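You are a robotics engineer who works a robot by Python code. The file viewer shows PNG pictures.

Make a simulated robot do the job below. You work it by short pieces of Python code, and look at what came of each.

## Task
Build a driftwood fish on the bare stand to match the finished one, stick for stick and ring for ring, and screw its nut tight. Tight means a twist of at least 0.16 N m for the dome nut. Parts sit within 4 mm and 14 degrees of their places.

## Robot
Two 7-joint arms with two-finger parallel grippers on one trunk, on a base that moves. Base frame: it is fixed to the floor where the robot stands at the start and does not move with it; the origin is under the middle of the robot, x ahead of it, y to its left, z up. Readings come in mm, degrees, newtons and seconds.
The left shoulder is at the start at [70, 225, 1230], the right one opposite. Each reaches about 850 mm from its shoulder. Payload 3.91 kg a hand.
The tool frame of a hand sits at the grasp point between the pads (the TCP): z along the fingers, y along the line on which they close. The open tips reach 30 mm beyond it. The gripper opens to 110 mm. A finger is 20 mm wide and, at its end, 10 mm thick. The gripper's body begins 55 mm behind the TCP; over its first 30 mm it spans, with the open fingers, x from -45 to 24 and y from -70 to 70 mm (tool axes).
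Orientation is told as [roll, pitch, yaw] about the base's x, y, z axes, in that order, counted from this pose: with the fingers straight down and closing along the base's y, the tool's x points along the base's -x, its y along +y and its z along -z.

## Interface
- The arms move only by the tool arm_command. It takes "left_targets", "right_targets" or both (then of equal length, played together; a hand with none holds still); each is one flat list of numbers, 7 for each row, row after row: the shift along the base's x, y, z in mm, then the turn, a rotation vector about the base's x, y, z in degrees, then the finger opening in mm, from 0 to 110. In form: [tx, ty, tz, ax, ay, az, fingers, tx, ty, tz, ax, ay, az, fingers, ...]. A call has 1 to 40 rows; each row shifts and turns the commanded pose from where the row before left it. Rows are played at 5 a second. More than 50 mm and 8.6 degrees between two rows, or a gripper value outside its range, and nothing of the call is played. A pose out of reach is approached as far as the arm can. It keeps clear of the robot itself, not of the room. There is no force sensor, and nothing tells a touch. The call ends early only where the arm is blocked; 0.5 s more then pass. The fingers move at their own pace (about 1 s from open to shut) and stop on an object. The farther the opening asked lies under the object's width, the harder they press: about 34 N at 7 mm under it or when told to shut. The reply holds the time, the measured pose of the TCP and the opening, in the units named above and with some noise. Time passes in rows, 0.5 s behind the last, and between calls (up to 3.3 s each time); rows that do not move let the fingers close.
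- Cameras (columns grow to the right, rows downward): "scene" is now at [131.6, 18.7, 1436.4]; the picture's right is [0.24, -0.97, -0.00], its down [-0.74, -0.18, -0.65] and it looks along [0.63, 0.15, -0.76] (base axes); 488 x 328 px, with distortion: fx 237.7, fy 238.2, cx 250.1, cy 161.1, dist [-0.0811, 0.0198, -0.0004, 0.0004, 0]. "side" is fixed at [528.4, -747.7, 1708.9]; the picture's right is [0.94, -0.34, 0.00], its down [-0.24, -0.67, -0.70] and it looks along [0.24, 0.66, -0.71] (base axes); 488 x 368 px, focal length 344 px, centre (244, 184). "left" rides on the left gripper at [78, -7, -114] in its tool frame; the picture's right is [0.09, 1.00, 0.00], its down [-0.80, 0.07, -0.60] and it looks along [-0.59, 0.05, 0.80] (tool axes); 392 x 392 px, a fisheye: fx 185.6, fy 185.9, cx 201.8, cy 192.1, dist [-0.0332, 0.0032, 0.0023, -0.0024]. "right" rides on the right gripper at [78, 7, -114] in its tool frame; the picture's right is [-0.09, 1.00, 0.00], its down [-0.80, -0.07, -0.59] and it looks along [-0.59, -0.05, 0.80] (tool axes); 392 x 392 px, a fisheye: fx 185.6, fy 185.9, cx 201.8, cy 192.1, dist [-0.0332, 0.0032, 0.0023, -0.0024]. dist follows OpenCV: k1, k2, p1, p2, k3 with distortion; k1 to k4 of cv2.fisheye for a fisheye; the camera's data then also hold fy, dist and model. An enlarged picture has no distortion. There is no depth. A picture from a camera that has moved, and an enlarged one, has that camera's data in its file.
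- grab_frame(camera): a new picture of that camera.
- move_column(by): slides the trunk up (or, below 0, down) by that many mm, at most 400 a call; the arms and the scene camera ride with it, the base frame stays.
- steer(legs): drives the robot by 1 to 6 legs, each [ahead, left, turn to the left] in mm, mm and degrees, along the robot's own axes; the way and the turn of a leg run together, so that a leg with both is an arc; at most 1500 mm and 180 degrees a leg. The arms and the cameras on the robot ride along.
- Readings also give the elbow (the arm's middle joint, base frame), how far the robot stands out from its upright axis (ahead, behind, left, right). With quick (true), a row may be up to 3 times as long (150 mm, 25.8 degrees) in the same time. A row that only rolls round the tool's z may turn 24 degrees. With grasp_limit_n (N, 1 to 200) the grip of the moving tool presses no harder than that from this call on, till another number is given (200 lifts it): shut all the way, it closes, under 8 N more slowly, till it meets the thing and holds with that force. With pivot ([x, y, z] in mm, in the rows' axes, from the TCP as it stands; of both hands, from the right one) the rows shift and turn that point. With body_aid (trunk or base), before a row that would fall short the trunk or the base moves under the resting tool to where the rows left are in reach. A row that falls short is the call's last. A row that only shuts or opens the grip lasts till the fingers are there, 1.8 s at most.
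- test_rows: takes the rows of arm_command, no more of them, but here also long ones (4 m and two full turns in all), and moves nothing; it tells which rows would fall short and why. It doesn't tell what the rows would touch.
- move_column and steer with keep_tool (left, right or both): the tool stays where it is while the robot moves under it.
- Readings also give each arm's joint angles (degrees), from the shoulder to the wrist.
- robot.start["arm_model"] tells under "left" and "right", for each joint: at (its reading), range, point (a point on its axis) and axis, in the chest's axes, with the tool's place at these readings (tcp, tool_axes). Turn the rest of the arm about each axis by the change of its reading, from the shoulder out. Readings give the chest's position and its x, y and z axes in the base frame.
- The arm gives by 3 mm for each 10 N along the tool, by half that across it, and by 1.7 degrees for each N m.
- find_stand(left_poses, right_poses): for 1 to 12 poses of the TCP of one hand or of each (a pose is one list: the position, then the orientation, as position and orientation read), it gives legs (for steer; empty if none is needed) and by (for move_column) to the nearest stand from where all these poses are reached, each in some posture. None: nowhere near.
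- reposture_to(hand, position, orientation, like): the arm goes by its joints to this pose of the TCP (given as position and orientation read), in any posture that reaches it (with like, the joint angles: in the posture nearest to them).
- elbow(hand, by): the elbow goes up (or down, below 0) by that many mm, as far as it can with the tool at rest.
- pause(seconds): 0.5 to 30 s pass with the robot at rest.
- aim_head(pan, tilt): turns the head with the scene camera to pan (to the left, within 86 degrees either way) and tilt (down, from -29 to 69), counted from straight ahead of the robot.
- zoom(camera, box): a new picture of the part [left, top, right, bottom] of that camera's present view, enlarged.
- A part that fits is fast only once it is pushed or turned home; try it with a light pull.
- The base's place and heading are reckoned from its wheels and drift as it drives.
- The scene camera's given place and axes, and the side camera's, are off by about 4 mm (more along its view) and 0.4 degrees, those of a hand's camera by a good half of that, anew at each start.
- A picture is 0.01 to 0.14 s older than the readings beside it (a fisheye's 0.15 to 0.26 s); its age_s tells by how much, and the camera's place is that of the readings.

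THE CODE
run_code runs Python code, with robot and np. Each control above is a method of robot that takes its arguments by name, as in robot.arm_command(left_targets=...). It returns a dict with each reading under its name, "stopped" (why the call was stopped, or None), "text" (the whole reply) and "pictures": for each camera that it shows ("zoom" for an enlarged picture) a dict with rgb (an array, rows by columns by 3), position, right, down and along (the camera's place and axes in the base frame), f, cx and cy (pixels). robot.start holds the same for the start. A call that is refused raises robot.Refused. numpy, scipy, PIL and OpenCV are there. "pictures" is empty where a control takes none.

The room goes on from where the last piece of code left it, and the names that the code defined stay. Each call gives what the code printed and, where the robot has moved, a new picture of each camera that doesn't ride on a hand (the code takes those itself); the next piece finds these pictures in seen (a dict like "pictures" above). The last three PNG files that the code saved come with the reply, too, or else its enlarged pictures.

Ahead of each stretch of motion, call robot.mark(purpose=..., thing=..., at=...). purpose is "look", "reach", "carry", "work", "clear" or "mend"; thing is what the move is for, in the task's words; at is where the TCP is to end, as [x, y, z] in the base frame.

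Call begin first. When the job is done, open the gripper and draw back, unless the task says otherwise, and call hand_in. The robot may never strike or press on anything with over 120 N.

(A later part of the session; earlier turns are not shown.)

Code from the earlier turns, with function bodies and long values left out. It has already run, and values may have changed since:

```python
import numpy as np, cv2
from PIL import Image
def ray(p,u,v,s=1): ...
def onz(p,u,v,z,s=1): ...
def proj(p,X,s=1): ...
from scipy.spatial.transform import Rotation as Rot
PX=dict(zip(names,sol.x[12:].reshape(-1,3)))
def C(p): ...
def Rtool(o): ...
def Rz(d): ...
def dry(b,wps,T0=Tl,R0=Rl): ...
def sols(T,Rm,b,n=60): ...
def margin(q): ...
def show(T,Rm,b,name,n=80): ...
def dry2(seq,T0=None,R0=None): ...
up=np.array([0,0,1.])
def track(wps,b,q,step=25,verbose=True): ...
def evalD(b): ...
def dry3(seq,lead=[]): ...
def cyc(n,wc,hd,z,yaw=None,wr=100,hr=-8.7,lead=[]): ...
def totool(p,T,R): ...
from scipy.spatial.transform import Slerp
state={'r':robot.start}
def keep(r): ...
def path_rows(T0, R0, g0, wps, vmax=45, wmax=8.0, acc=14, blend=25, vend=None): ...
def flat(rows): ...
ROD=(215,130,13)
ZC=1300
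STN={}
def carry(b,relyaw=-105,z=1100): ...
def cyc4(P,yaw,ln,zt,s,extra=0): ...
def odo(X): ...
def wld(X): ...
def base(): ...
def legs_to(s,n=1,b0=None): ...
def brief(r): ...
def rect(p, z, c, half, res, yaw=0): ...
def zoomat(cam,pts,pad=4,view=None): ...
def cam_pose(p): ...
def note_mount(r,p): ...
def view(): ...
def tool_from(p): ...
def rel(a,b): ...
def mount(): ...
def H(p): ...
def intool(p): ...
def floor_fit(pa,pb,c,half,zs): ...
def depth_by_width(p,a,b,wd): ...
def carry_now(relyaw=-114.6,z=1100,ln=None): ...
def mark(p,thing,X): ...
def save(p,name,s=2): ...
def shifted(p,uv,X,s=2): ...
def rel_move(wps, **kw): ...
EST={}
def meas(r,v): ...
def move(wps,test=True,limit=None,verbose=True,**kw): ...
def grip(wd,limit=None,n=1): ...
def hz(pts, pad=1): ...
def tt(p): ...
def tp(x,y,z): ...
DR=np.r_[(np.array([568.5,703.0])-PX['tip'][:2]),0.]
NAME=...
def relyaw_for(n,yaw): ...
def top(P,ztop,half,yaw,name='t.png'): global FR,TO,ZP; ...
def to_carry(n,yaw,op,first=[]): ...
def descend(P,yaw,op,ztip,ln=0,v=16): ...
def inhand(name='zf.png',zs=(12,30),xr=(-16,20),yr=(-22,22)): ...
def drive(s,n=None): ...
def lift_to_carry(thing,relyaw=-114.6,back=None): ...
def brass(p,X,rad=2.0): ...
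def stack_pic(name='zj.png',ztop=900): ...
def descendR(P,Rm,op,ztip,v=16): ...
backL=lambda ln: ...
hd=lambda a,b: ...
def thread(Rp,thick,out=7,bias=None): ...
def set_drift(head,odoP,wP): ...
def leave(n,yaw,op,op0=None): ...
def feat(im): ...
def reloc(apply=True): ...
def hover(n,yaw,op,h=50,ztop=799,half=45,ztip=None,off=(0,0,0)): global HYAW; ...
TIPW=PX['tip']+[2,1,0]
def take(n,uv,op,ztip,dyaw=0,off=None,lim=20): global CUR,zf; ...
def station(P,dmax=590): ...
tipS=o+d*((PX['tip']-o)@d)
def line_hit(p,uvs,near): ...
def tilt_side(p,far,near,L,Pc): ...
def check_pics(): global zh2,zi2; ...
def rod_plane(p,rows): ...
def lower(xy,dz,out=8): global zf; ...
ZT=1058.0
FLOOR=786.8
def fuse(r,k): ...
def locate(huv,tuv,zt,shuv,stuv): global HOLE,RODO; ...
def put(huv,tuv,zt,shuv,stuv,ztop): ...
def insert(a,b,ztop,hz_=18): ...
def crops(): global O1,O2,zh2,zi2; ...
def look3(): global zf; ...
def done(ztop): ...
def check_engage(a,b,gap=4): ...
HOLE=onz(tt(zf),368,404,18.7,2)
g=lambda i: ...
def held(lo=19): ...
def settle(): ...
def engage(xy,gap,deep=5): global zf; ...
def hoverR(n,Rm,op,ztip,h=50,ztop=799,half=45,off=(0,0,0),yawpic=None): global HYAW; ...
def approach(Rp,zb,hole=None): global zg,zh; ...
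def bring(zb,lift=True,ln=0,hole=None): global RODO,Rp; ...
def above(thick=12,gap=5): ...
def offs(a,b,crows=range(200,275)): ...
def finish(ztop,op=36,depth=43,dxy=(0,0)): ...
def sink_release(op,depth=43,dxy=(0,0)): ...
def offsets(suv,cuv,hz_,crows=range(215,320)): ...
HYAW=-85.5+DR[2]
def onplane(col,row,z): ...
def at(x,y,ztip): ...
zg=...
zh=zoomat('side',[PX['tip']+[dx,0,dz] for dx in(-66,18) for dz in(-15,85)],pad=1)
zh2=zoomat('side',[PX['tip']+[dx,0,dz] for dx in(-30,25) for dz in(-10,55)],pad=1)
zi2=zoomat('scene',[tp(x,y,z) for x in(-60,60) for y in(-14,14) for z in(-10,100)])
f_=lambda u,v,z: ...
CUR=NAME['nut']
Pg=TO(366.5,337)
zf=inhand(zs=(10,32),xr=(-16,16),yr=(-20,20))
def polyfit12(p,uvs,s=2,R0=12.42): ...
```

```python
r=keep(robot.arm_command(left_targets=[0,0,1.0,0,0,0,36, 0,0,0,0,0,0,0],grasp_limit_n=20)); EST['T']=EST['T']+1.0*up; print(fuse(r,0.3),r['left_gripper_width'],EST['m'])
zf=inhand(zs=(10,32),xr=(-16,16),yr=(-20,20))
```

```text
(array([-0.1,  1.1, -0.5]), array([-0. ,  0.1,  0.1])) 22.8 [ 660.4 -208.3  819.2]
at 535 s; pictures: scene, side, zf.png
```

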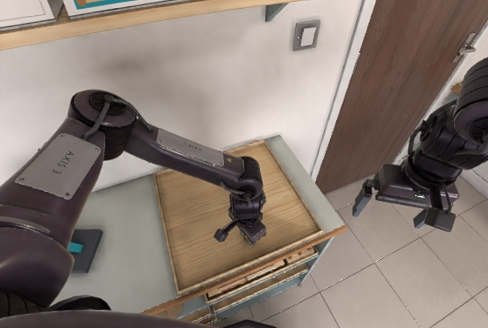

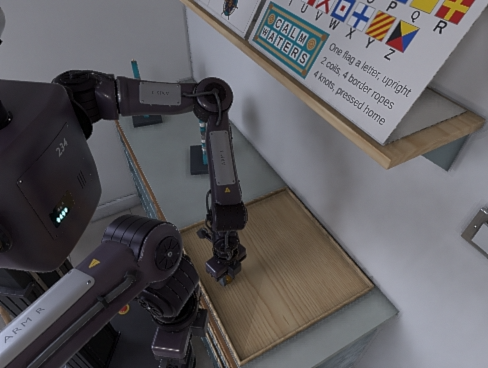

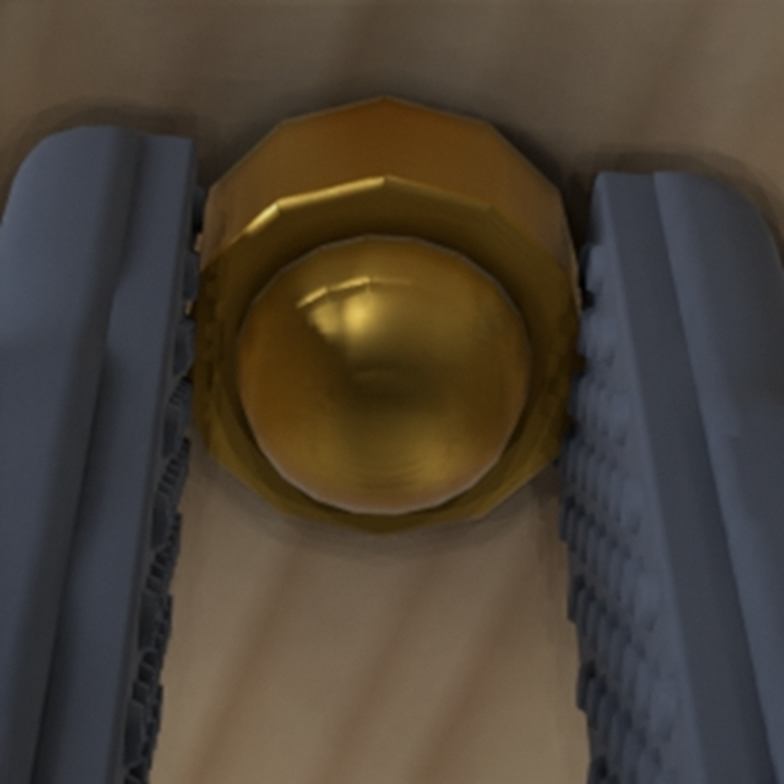

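```python
print(polyfit12(zf,[(387,178),(492,209),(565,283),(553,462),(480,520),(382,533),(285,513),(215,452),(208,268),(279,203)]))
zfn=zf
q0=np.array(state['r']['left_joint angles'],float)
b=STN['nut'][0]+(ZC,); Tw=wld(EST['T']); Rw=Rz(-DR[2])@EST['R']
track([(Tw,Rw),(Tw+40*up,Rw),carry(b,-5)],b,q0.copy())
b=ROD+(ZC,); q1=np.array([131,56,-122,130,-79,18,155.])
Rn=Rtool([0,0,58]); track([carry(b,-5),(np.r_[TIPW[:2],1115]+33*Rn[:,1],Rn),(np.r_[TIPW[:2],1090],Rn)],b,q1)
print(robot.start['arm_model']['left'].keys() if isinstance(robot.start['arm_model']['left'],dict) else type(robot.start['arm_model']['left']))
print(robot.start['arm_model']['left'])
```

```text
at z=20 [ 0.9 -0.1] 12.08
(array([-1.2,  0.1]), np.float64(23.672600632122766), np.float64(-3.87290224549754))
   [ 613. -344.  820.] [67, 27, -102, 89, -67, -19, 112] err 0 marg 17 elb [ 684.  -88. 1190.]
   [ 613. -344.  860.] [72, 28, -101, 94, -72, -17, 117] err 0 marg 12 elb [ 693.  -85. 1214.]
   [ 652. -205. 1100.] [127, 58, -118, 130, -81, 17, 154] err 0 marg 3 elb [ 670.   81. 1399.]
   [ 525.  432. 1100.] [127, 58, -119, 130, -81, 17, 154] err 0 marg 3 elb [ 321.  634. 1399.]
   [ 640.  630. 1115.] [126, 51, -132, 81, -81, 23, 150] err 0 marg 3 elb [ 351.  620. 1407.]
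   [ 665.  609. 1090.] [117, 48, -125, 78, -80, 21, 153] err 0 marg 4 elb [ 377.  613. 1389.]
dict_keys(['at', 'range', 'point', 'axis', 'slides', 'tcp', 'tool_axes'])
{'at': [126.23, 54.01, -116.25, 118.16, -83.81, 19.75, 150.45], 'range': [[-66.0, 170.0], [-23.0, 147.0], [-147.0, 147.0], [2.0, 144.0], [-84.0, 84.0], [-115.0, 115.0], [-172.0, 172.0]], 'point': [[65.4, 154.8, 0.5], [65.4, 224.8, 0.5], [108.0, 297.6, 31.9], [224.2, 457.0, 106.8], [389.6, 225.0, 85.5], [412.1, 237.5, 15.1], [412.5, 237.6, -39.9]], 'axis': [[0.0, -1.0, -0.0002], [-0.5941, -0.0001, 0.8044], [-0.4727, -0.809, -0.3493], [0.2449, 0.2601, -0.934], [-0.8163, -0.4645, -0.3434], [-0.4937, 0.8696, -0.0028], [-0.0064, -0.0004, 1.0]], 'slides': [False, False, False, False, False, False, False], 'tcp': [413.3, 237.6, -174.9], 'tool_axes': [[-1.0, -0.0007, -0.0064], [-0.0007, 1.0, 0.0004], [0.0064, 0.0004, -1.0]]}
at 535 s; pictures: none, as the robot has not moved
```

```python
RODO=np.r_[odo(TIPW)[:2],ZT]; Rp=Rtool([0,0,63+DR[2]]); zb_n=32.4
lift_to_carry(CUR,relyaw=-12); mark('carry',CUR,RODO+[0,0,30]); held(); drive(ROD); held()
Tpre=RODO+(zb_n+24)*up+33*Rp[:,1]
move([((EST['T']+Tpre)/2*[1,1,0]+[0,0,Tpre[2]+4],Rp,0),(Tpre,Rp,0)]); settle()
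zg=hz([tp(x,y,z) for x in(-12,12) for y in(-13,13) for z in(12,32)]+[RODO+[dx,dy,0] for dx in(-14,14) for dy in(-14,14)]); save(zg,'zg.png')
zh=zoomat('side',[PX['tip']+[dx,0,dz] for dx in(-62,14) for dz in(-22,55)],pad=1); save(zh,'zh.png',2)
```

```text
10 rows t 538.7 at [ 663.5  -73.9 1099.7] off [ 2. -1. -1.] [-0.21, 0.16, 0.28] grip 22.8 j [132, 56, -122, 130, -78, 19, 149] elb [ 666.   75. 1409.]
legs [[-63.9, 141.4, 24.5], [0.5, 155.2, 24.5]] landed off [-0.2 12.5 -0.3] t 542.2 hand off [ 4.8 -4.7 -0.2]
NOT MOVED left hand would fall short: row 8 (row 8: joint 5, 7 at its end (1 is at the shoulder); short by 17.0 mm and 6.0 degrees; another posture of the arm reaches the last pose; with body_aid the robot looks for a place from which the rows are in reach)
Traceback (most recent call last):
  File "code169", line 4, in <module>
    move([((EST['T']+Tpre)/2*[1,1,0]+[0,0,Tpre[2]+4],Rp,0),(Tpre,Rp,0)]); settle()
    ~~~~^^^^^^^^^^^^^^^^^^^^^^^^^^^^^^^^^^^^^^^^^^^^^^^^^^^^^^^^^^^^^^^^
  File "code40", line 19, in move
    if 'every row' not in t: print('NOT MOVED',t); raise RuntimeError('reach')
                                                   ^^^^^^^^^^^^^^^^^^^^^^^^^^^
RuntimeError: reach
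at 542 s; pictures: scene, side
```

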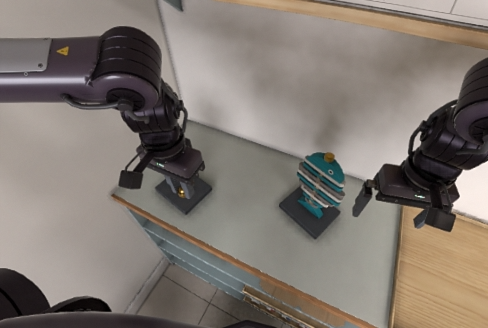

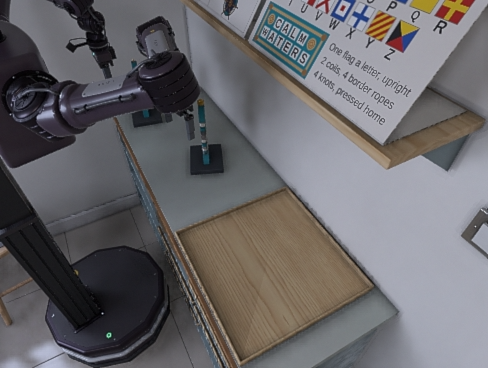

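```python
sl=Slerp([0,1],Rot.from_matrix([EST['R'],Rp]))
move([((EST['T']+Tpre)/2*[1,1,0]+[0,0,Tpre[2]+2],sl(0.55).as_matrix(),0),(Tpre,Rp,0)]); settle()
zg=hz([tp(x,y,z) for x in(-12,12) for y in(-13,13) for z in(12,32)]+[RODO+[dx,dy,0] for dx in(-14,14) for dy in(-14,14)]); save(zg,'zg.png')
zh=zoomat('side',[PX['tip']+[dx,0,dz] for dx in(-62,14) for dz in(-22,55)],pad=1); save(zh,'zh.png',2)
```

```text
10 rows t 544.7 at [ 435.6  736.9 1114.3] off [ 1.1  0.3 -0.3] [-0.05, 0.07, -0.22] grip 22.8 j [129, 53, -132, 86, -81, 23, 158] elb [ 347.  631. 1410.]
settled by [ 0.4 -0.  -0. ]
at 545 s; pictures: scene, side, zg.png, zh.png
```

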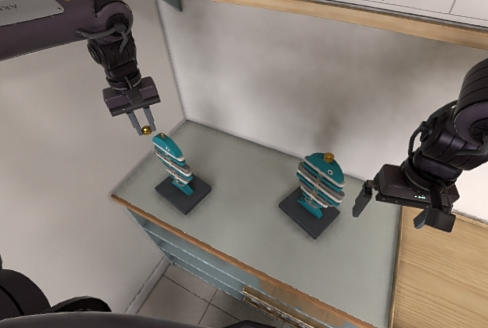

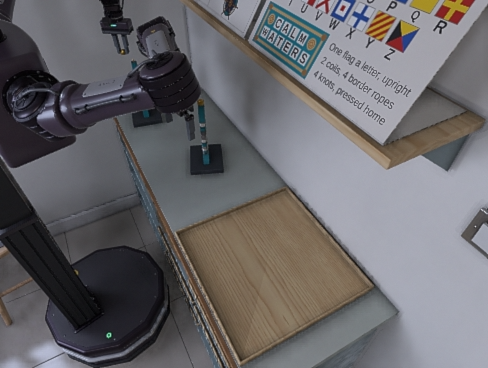

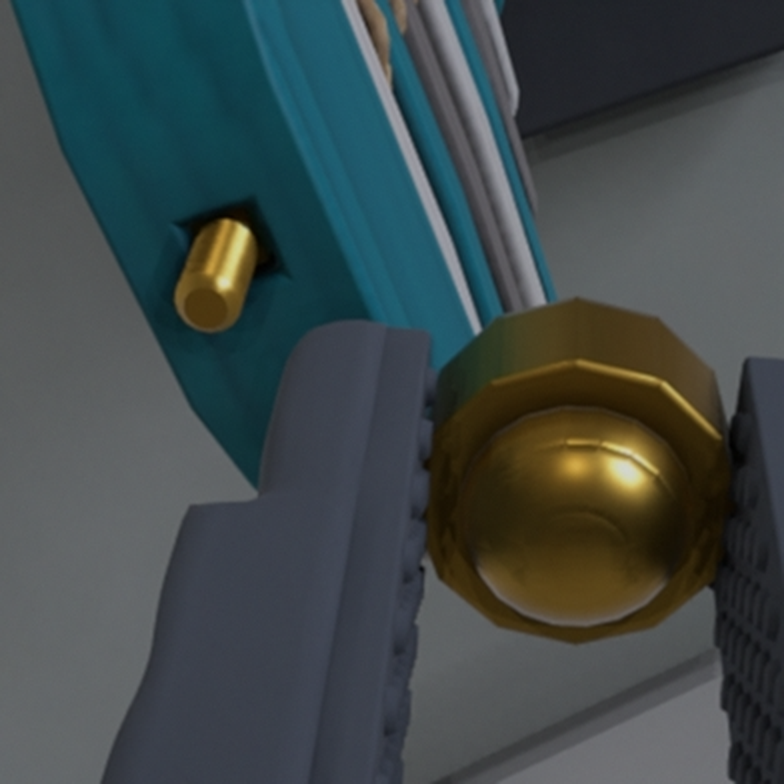

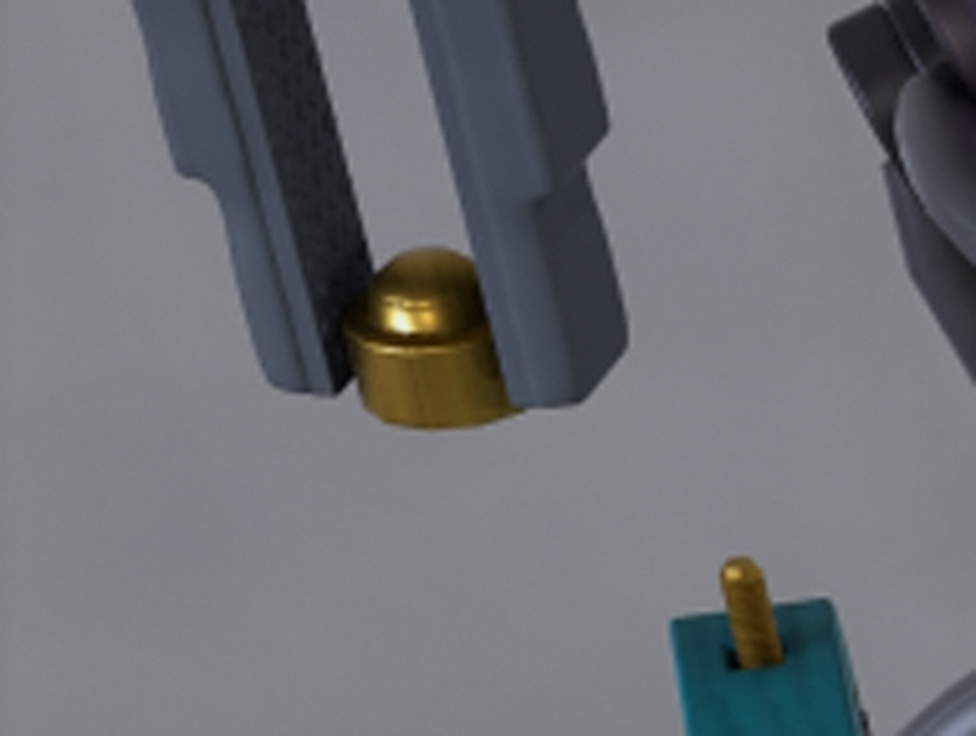

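```python
VV=[(578,361),(663,381),(722,437),(711,583),(654,629),(576,643),(499,627),(441,576),(435,432),(494,379)]
c,z,ang=polyfit12(zg,VV); print(c,z,ang)
hu=proj(tt(zg),np.r_[c,z],2); print(hu)
locate(tuple(hu),(206,308),21.7,(431/2,313/2),(740/2,566/2))
def nutpts(Pc,Rm,ang,dz=0,r=12.42): return [Pc+Rm@np.array([r*np.cos(np.radians(ang+30*i)),r*np.sin(np.radians(ang+30*i)),dz]) for i in range(13)]
Ph=zg['T']+zg['R']@HOLE; q,e=shifted(C(zh),(431/2,313/2),Ph,1)
im=cv2.resize(zh['rgb'],None,fx=4,fy=4,interpolation=cv2.INTER_CUBIC)
for dz,r_ in((0,12.42),(10.7,12.42),(0,8.6)):
    cv2.polylines(im,[np.round([np.array(proj(q,P,4))*4 for P in nutpts(Ph,zg['R'],ang,dz,r_)]).astype(np.int32)],False,(255,0,0),1,cv2.LINE_AA,2)
Image.fromarray(im[400:950,550:1200]).save('a.png')
```

```text
at z=20 [ 0.9 -0.1] 12.23
[-0.2  0. ] 22.02529759031674 -4.35301853987274
[577.8 508.8]
first z 1056.3
hole [ 0.7 -0.1 20.4] tip [ 467.4  726.9 1057.5] [0.26, 0.26] moved [ 1.7  1.9 -0.5]
at 545 s; pictures: a.png
```

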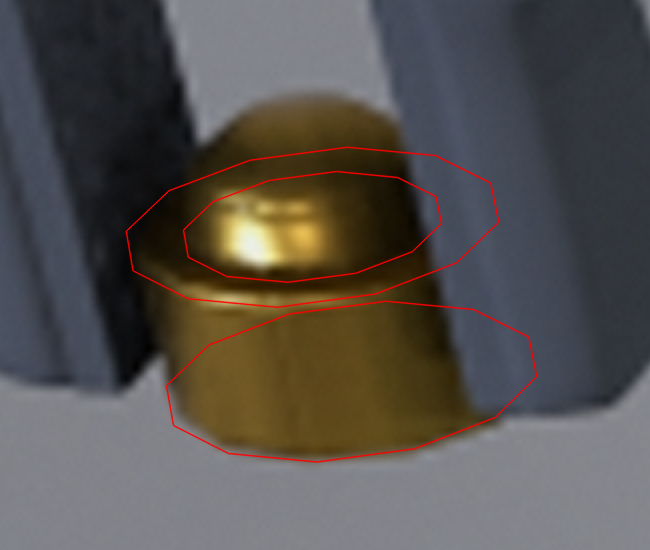

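```python
locate(tuple(hu),(206,308),21.7,(434/2,311/2),(740/2,566/2))
Ta=RODO-Rp@HOLE+(10.7+4)*up
move([(Ta+9*up,Rp,0,18),(Ta,Rp,0,6)],blend=4); settle()
def nutpics():
    global zh2,zi2,zf
    zh2=zoomat('side',[PX['tip']+[dx,0,dz] for dx in(-28,22) for dz in(-26,24)],pad=1)
    zi2=zoomat('scene',[RODO+[dx,dy,dz] for dx in(-20,20) for dy in(-16,16) for dz in(-22,26)],pad=1)
    zf=hz([tp(x,y,z) for x in(-15,15) for y in(-15,15) for z in(12,46)])
    Image.fromarray(np.vstack([cv2.resize(p['rgb'],None,fx=2,fy=2,interpolation=cv2.INTER_CUBIC) for p in (zh2,zi2)])).save('a.png'); save(zf,'b.png')
nutpics(); print(EST['m']+EST['R']@HOLE-RODO)
```

```text
first z 1056.2
hole [ 0.8 -0.1 20.3] tip [ 467.2  726.9 1057.4] [0.5, 0.5] moved [-0.2 -0.  -0. ]
5 rows t 547.2 at [ 467.4  727.6 1092.5] off [0.1 0.  0.3] [-0.05, 0.1, 0.22] grip 22.8 j [123, 48, -131, 82, -78, 23, 162] elb [ 374.  621. 1399.]
settled by [-0.1  0.   0.1]
[-0.   0.1 15.1]
at 548 s; pictures: scene, side, a.png, b.png
```

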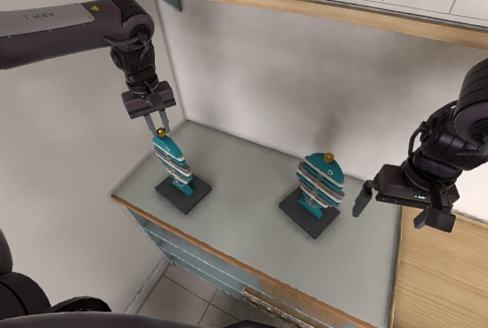

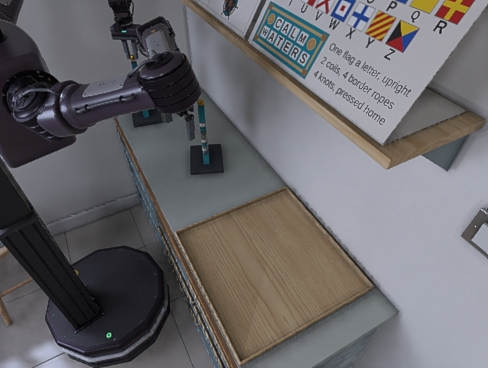

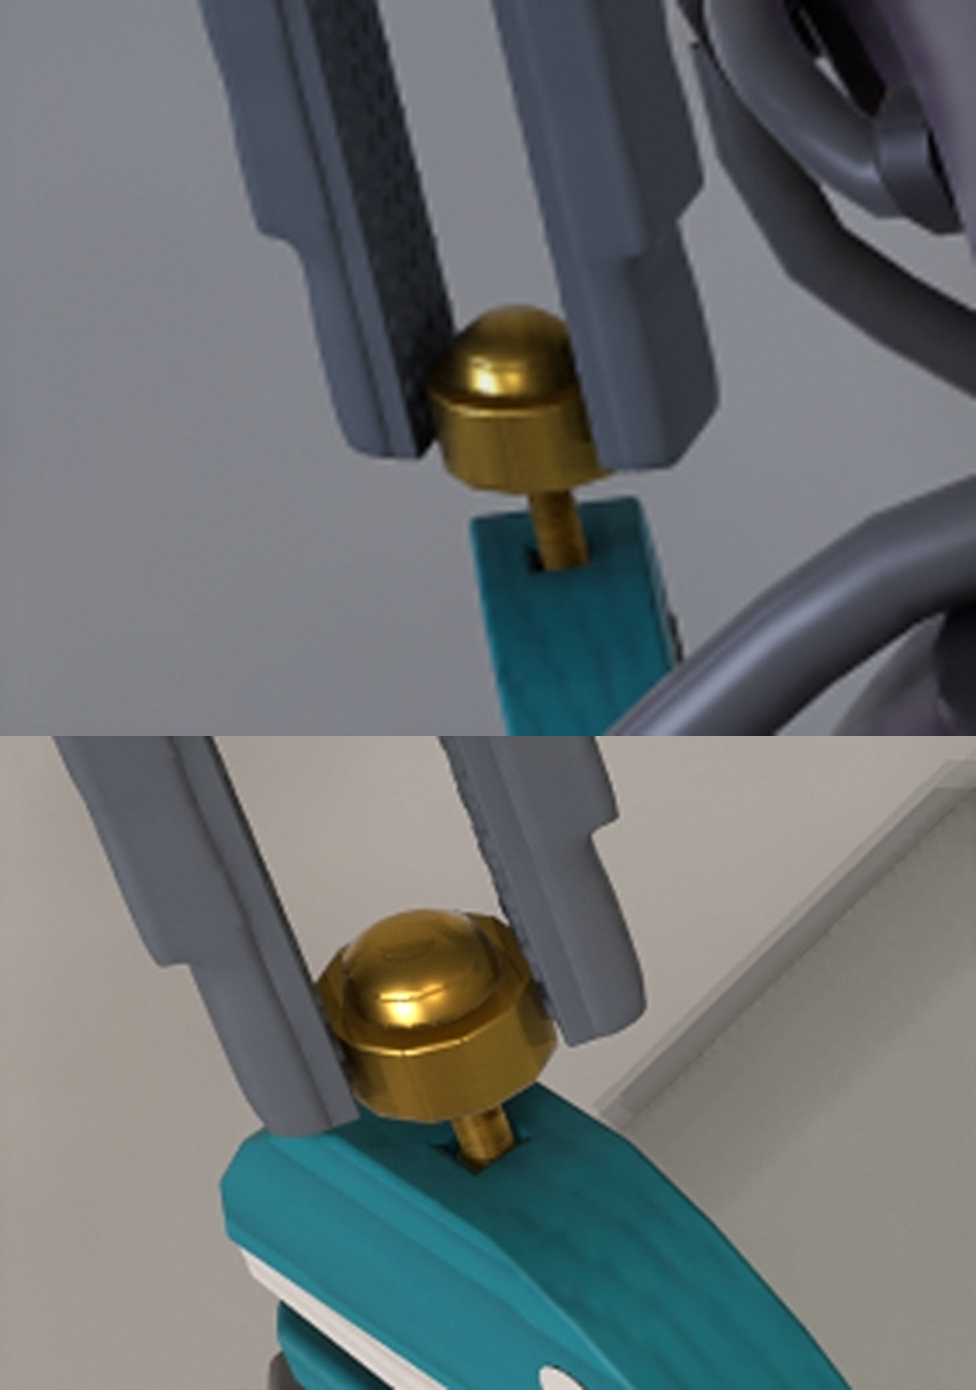

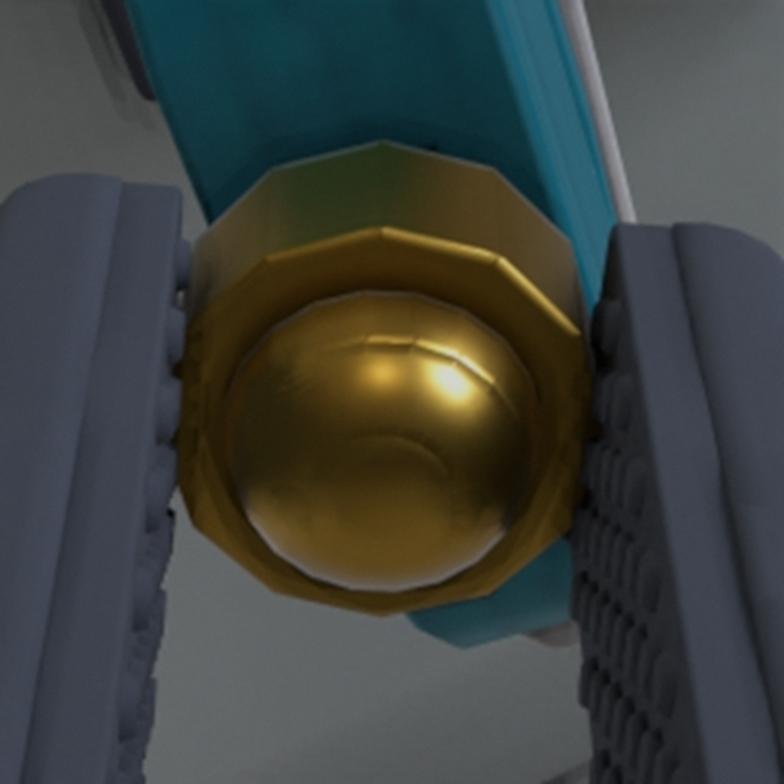

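```python
z0=EST['m'][2]; Z0cmd=EST['T'][2]; zh_ref=zh2
rows=[[0,0,-d,0,0,0,0] for d in np.array([0.12,0.25,0.28,0.22,0.13])*9]
r=keep(robot.arm_command(left_targets=flat(rows))); EST['T']=EST['T']-9*up; d,_=fuse(r,0.0); print(d,z0-EST['m'][2],r['left_gripper_width'])
nutpics()
```

```text
[-0.1 -1.7  1.7] 7.48584891492942 22.8
at 549 s; pictures: scene, side, a.png, b.png
```

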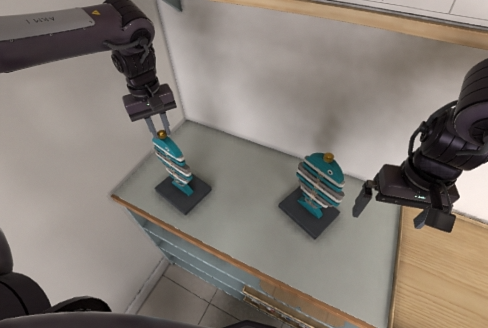

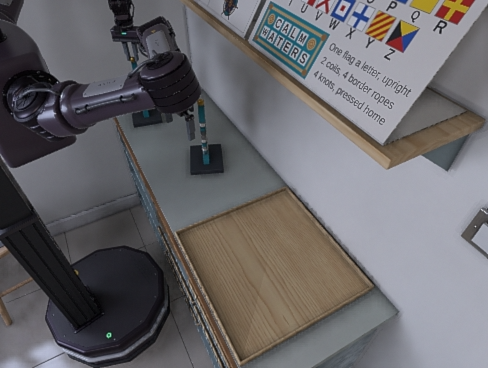

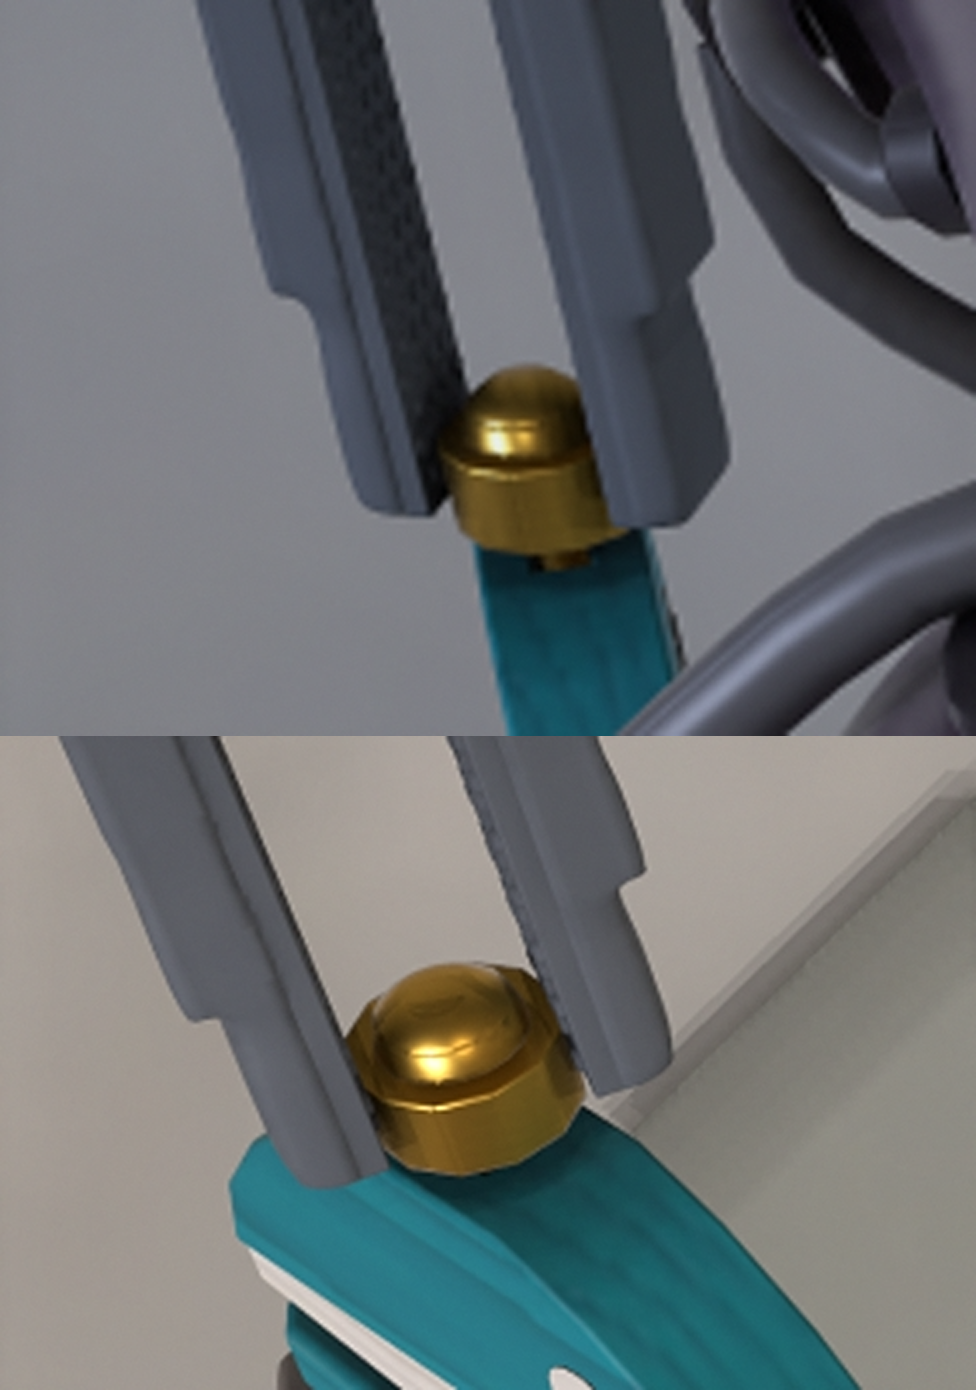

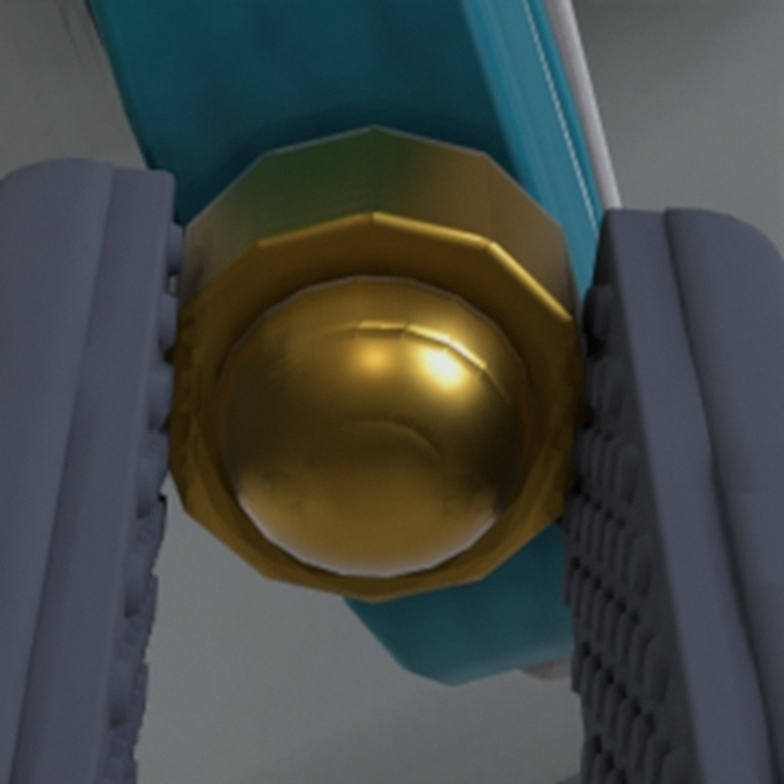

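```python
def rollrows(deg,g,vmax=23.9):
    n=max(3,int(np.ceil(abs(deg)/vmax))+1)
    while True:
        w=np.ones(n); w[0]=w[-1]=0.45
        if abs(deg)/w.sum()<=vmax: break
        n+=1
    return [[0,0,0,0,0,float(deg*x/w.sum()),g] for x in w]
def play(rows,limit=None,k=0.0,**kw):
    a=dict(left_targets=flat(rows),**kw)
    if limit: a['grasp_limit_n']=limit
    t=robot.test_rows(left_targets=flat(rows))['text']
    if 'every row' not in t: print('NOT MOVED',t); raise RuntimeError('reach')
    r=keep(robot.arm_command(**a))
    for w in rows: EST['T']=EST['T']+np.array(w[:3],float); EST['R']=Rot.from_rotvec(np.radians(w[3:6])).as_matrix()@EST['R']
    d,a=fuse(r,k); print('t',r['t'],'off',d,np.round(a,2).tolist(),'m',EST['m'],'grip',r['left_gripper_width'],'j',np.round(r['left_joint angles']).astype(int).tolist()); return r
mark('work',CUR,EST['T']-2*up)
r=play([[0,0,-1.5,0,0,0,0]]+rollrows(-320,0)); nutpics()
```

```text
t 552.3 off [-0.8 -1.2  3.5] [0.25, 0.03, 0.05] m [ 466.7  726.4 1085.5] grip 22.5 j [127, 45, -139, 84, -72, 26, -155]
at 552 s; pictures: scene, side, a.png, b.png
```

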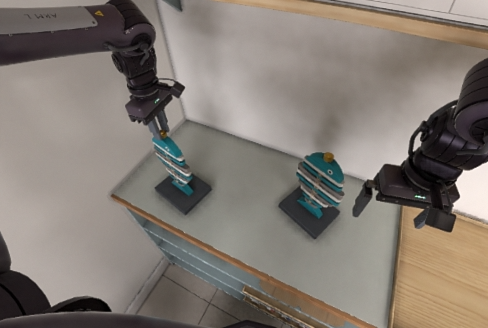

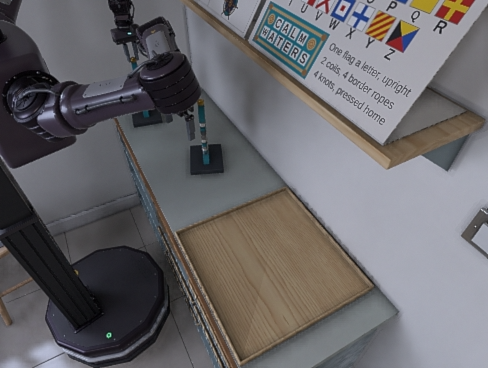

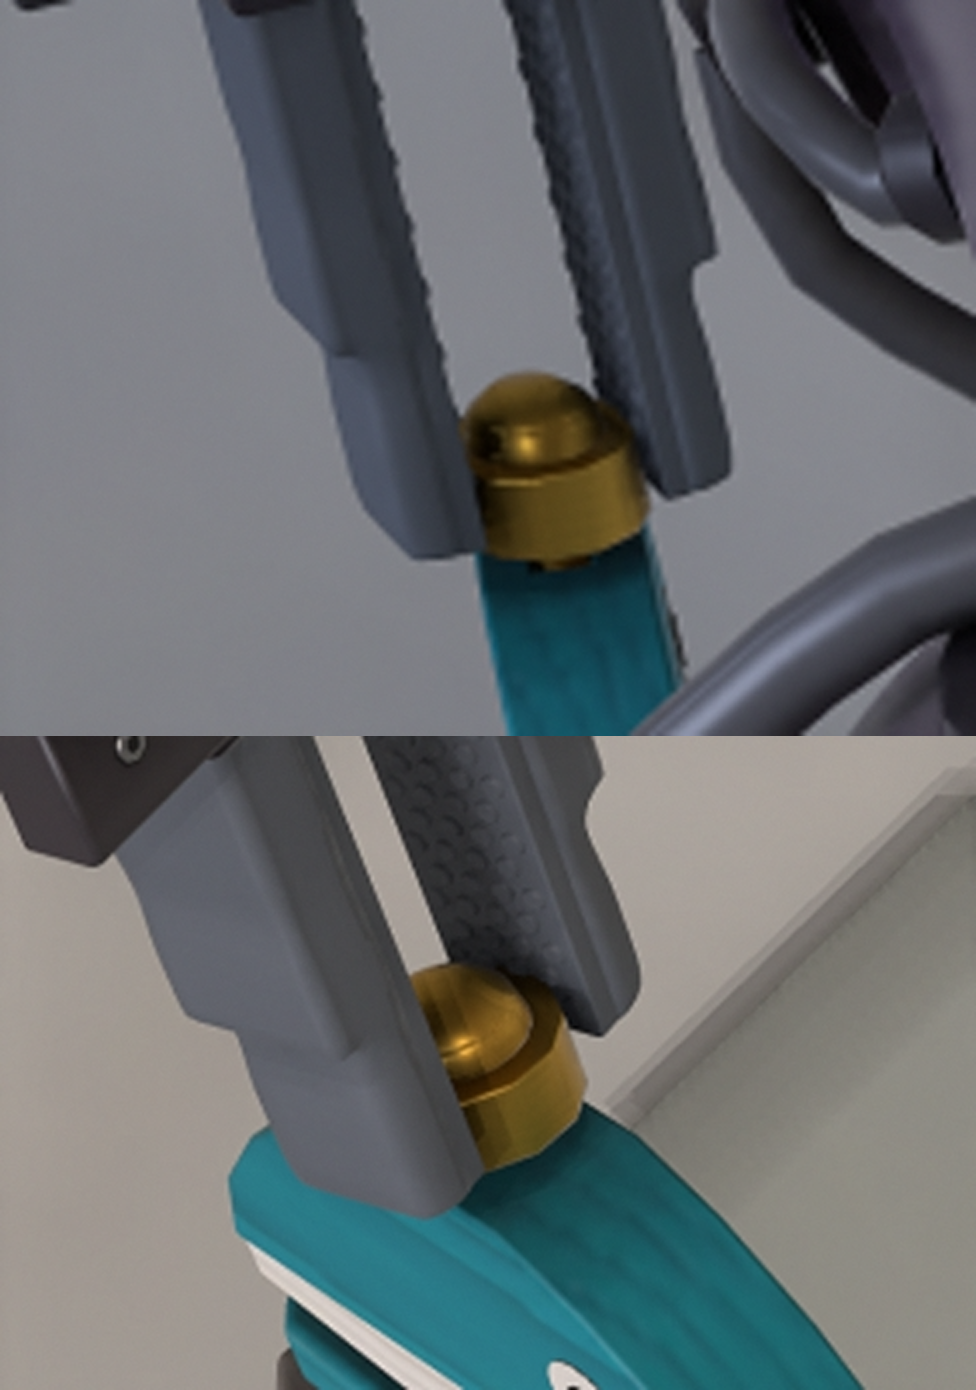

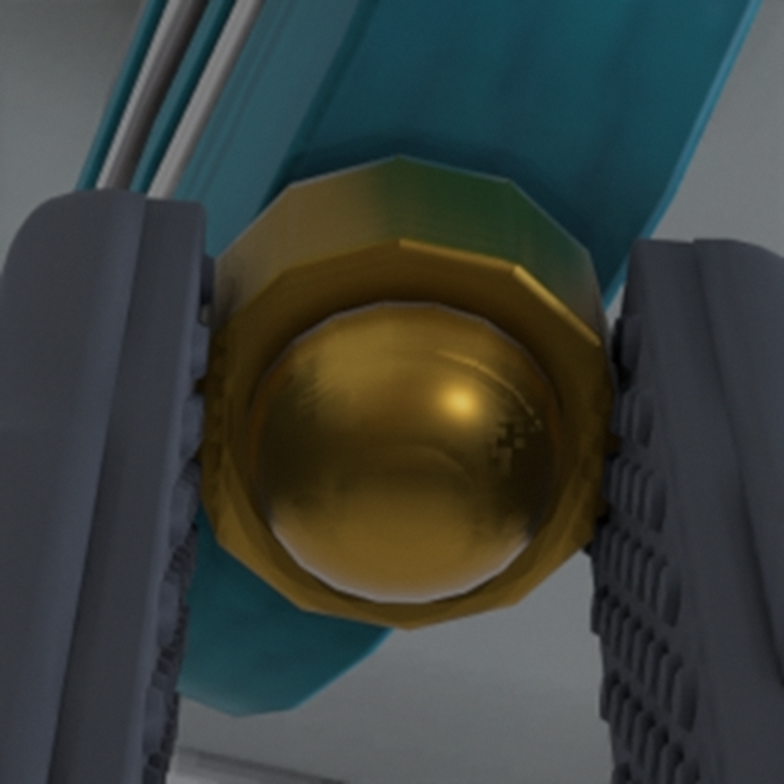

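```python
def domey(p):
    # top of the dome in the side picture, in mm over the rod's tip
    im=p['rgb'].astype(float); s=(im[...,0]-im[...,2])/(im.sum(2)+20); s=cv2.GaussianBlur(s,(0,0),1.0); best=None
    for x in range(250,285):
        col=s[140:260,x]; k=np.argmax(col>0.10)
        if col[k]>0.10 and k>0:
            y=140+k-(col[k]-0.10)/(col[k]-col[k-1])+.5
            if best is None or y<best[1]: best=(x+.5,y)
    o,d=ray(C(p),*best,1); P=o+d*(tipS[1]-o[1])/d[1]; return round(P[2]-tipS[2],2)
print(domey(zh_ref),domey(zh2))
r=play([[0,0,2,0,0,0,0],[0,0,2.5,0,0,0,0],[0,0,1.5,0,0,0,0]]); nutpics(); print(domey(zh2))
pm=zoomat('side',[PX['mnut']+[dx,0,dz] for dx in(-28,22) for dz in(-36,14)],pad=1); save(pm,'c.png')
```

```text
20.47 11.68
t 553.0 off [-1.  -1.2 -2.4] [0.09, 0.06, 0.03] m [ 466.5  726.5 1085.6] grip 22.5 j [127, 46, -139, 85, -72, 26, -155]
11.74
at 553 s; pictures: scene, side, a.png, b.png, c.png
```

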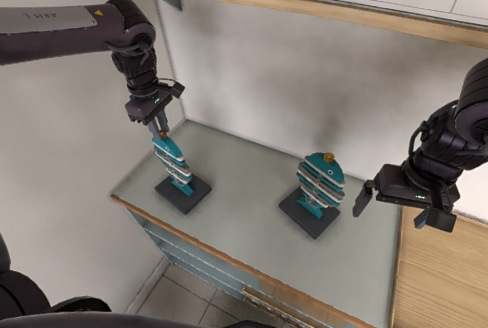

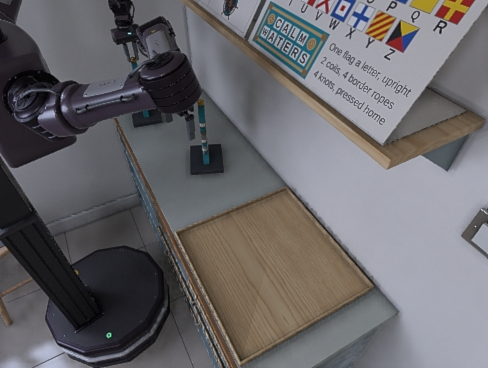

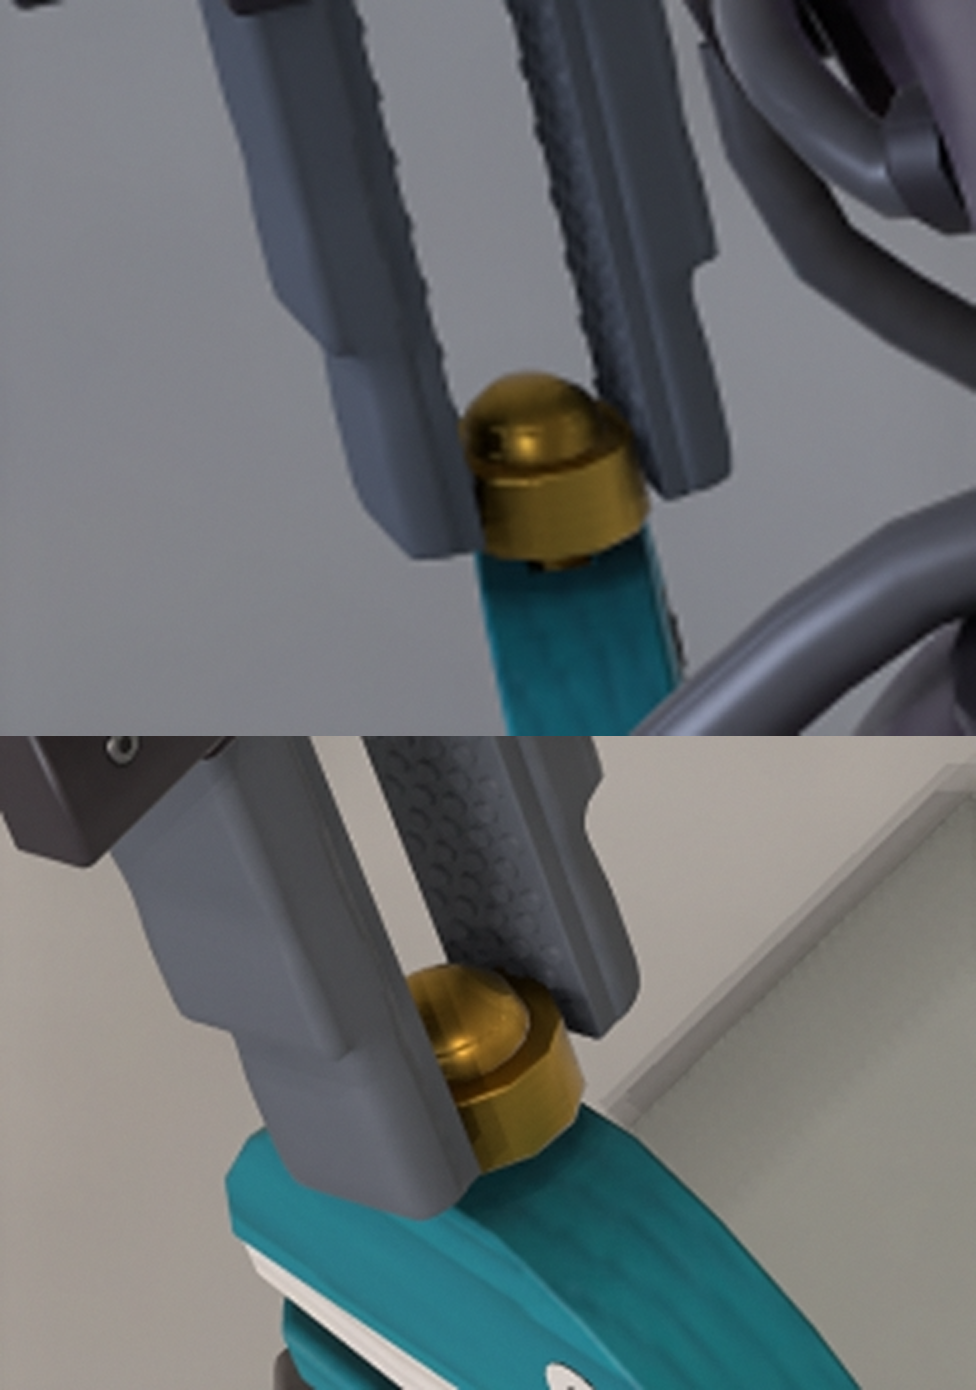

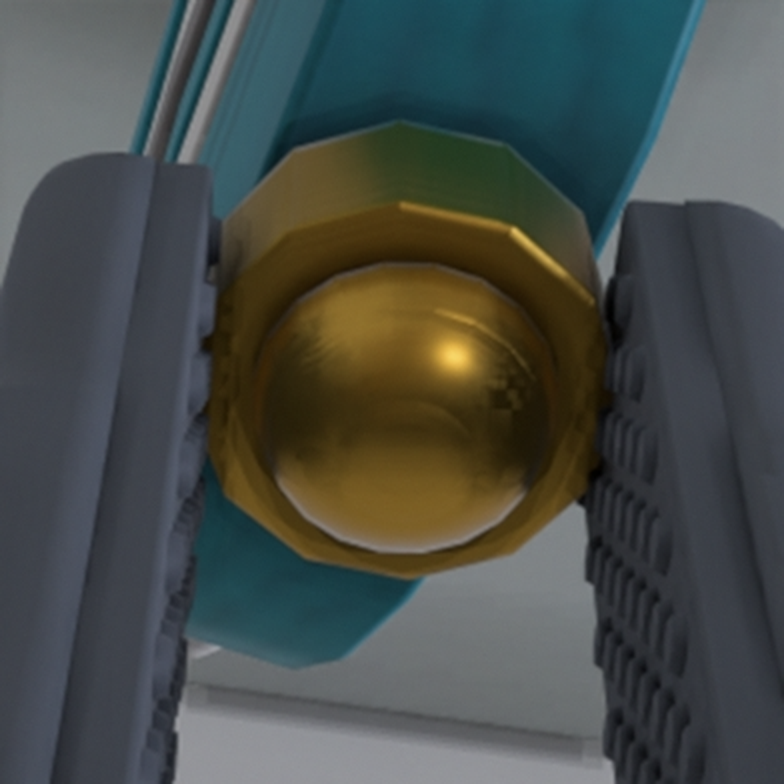

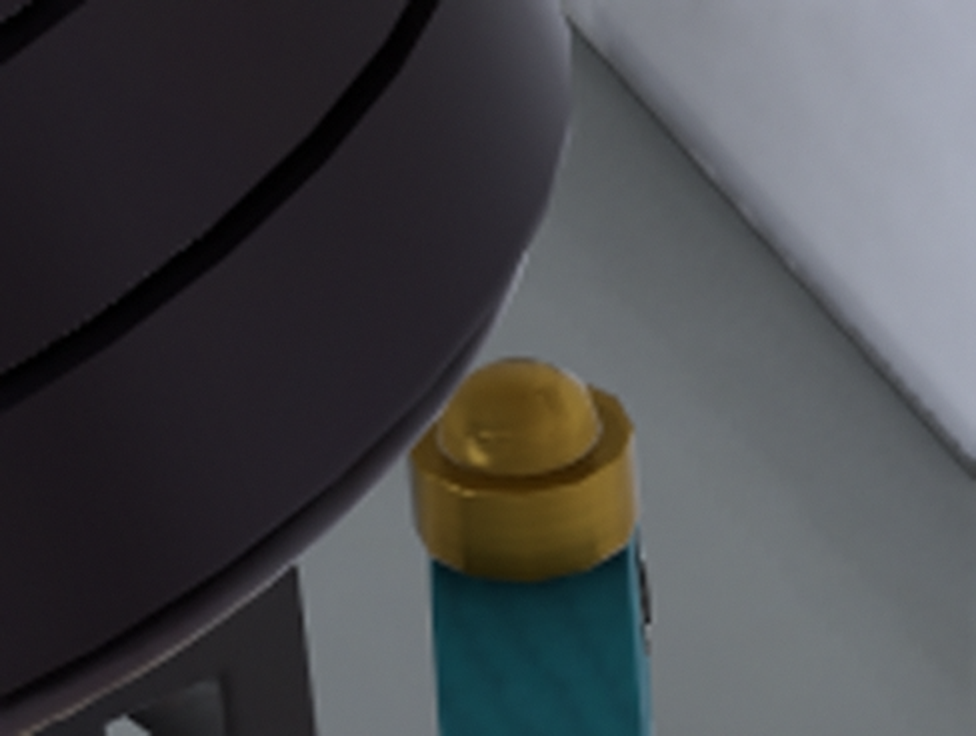

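```python
mark('work',CUR,EST['T']-10*up)
def cycle(back,fwd,shift,limit=20):
    rows=[[0,0,0,0,0,0,35],list(shift)+[0,0,0,35]]+rollrows(back,35)+[[0,0,0,0,0,0,0]]+rollrows(-fwd,0)
    r=play(rows,limit); nutpics(); y=domey(zh2); print('dome',y); return y
y=cycle(300,308,(-0.7,-0.9,-2.0))
```

```text
t 561.0 off [-0.2 -1.4 -0.8] [0.19, -0.09, -0.15] m [ 466.5  725.4 1085.3] grip 24.0 j [129, 44, -142, 86, -69, 28, -162]
dome 11.11
at 561 s; pictures: scene, side, a.png, b.png
```

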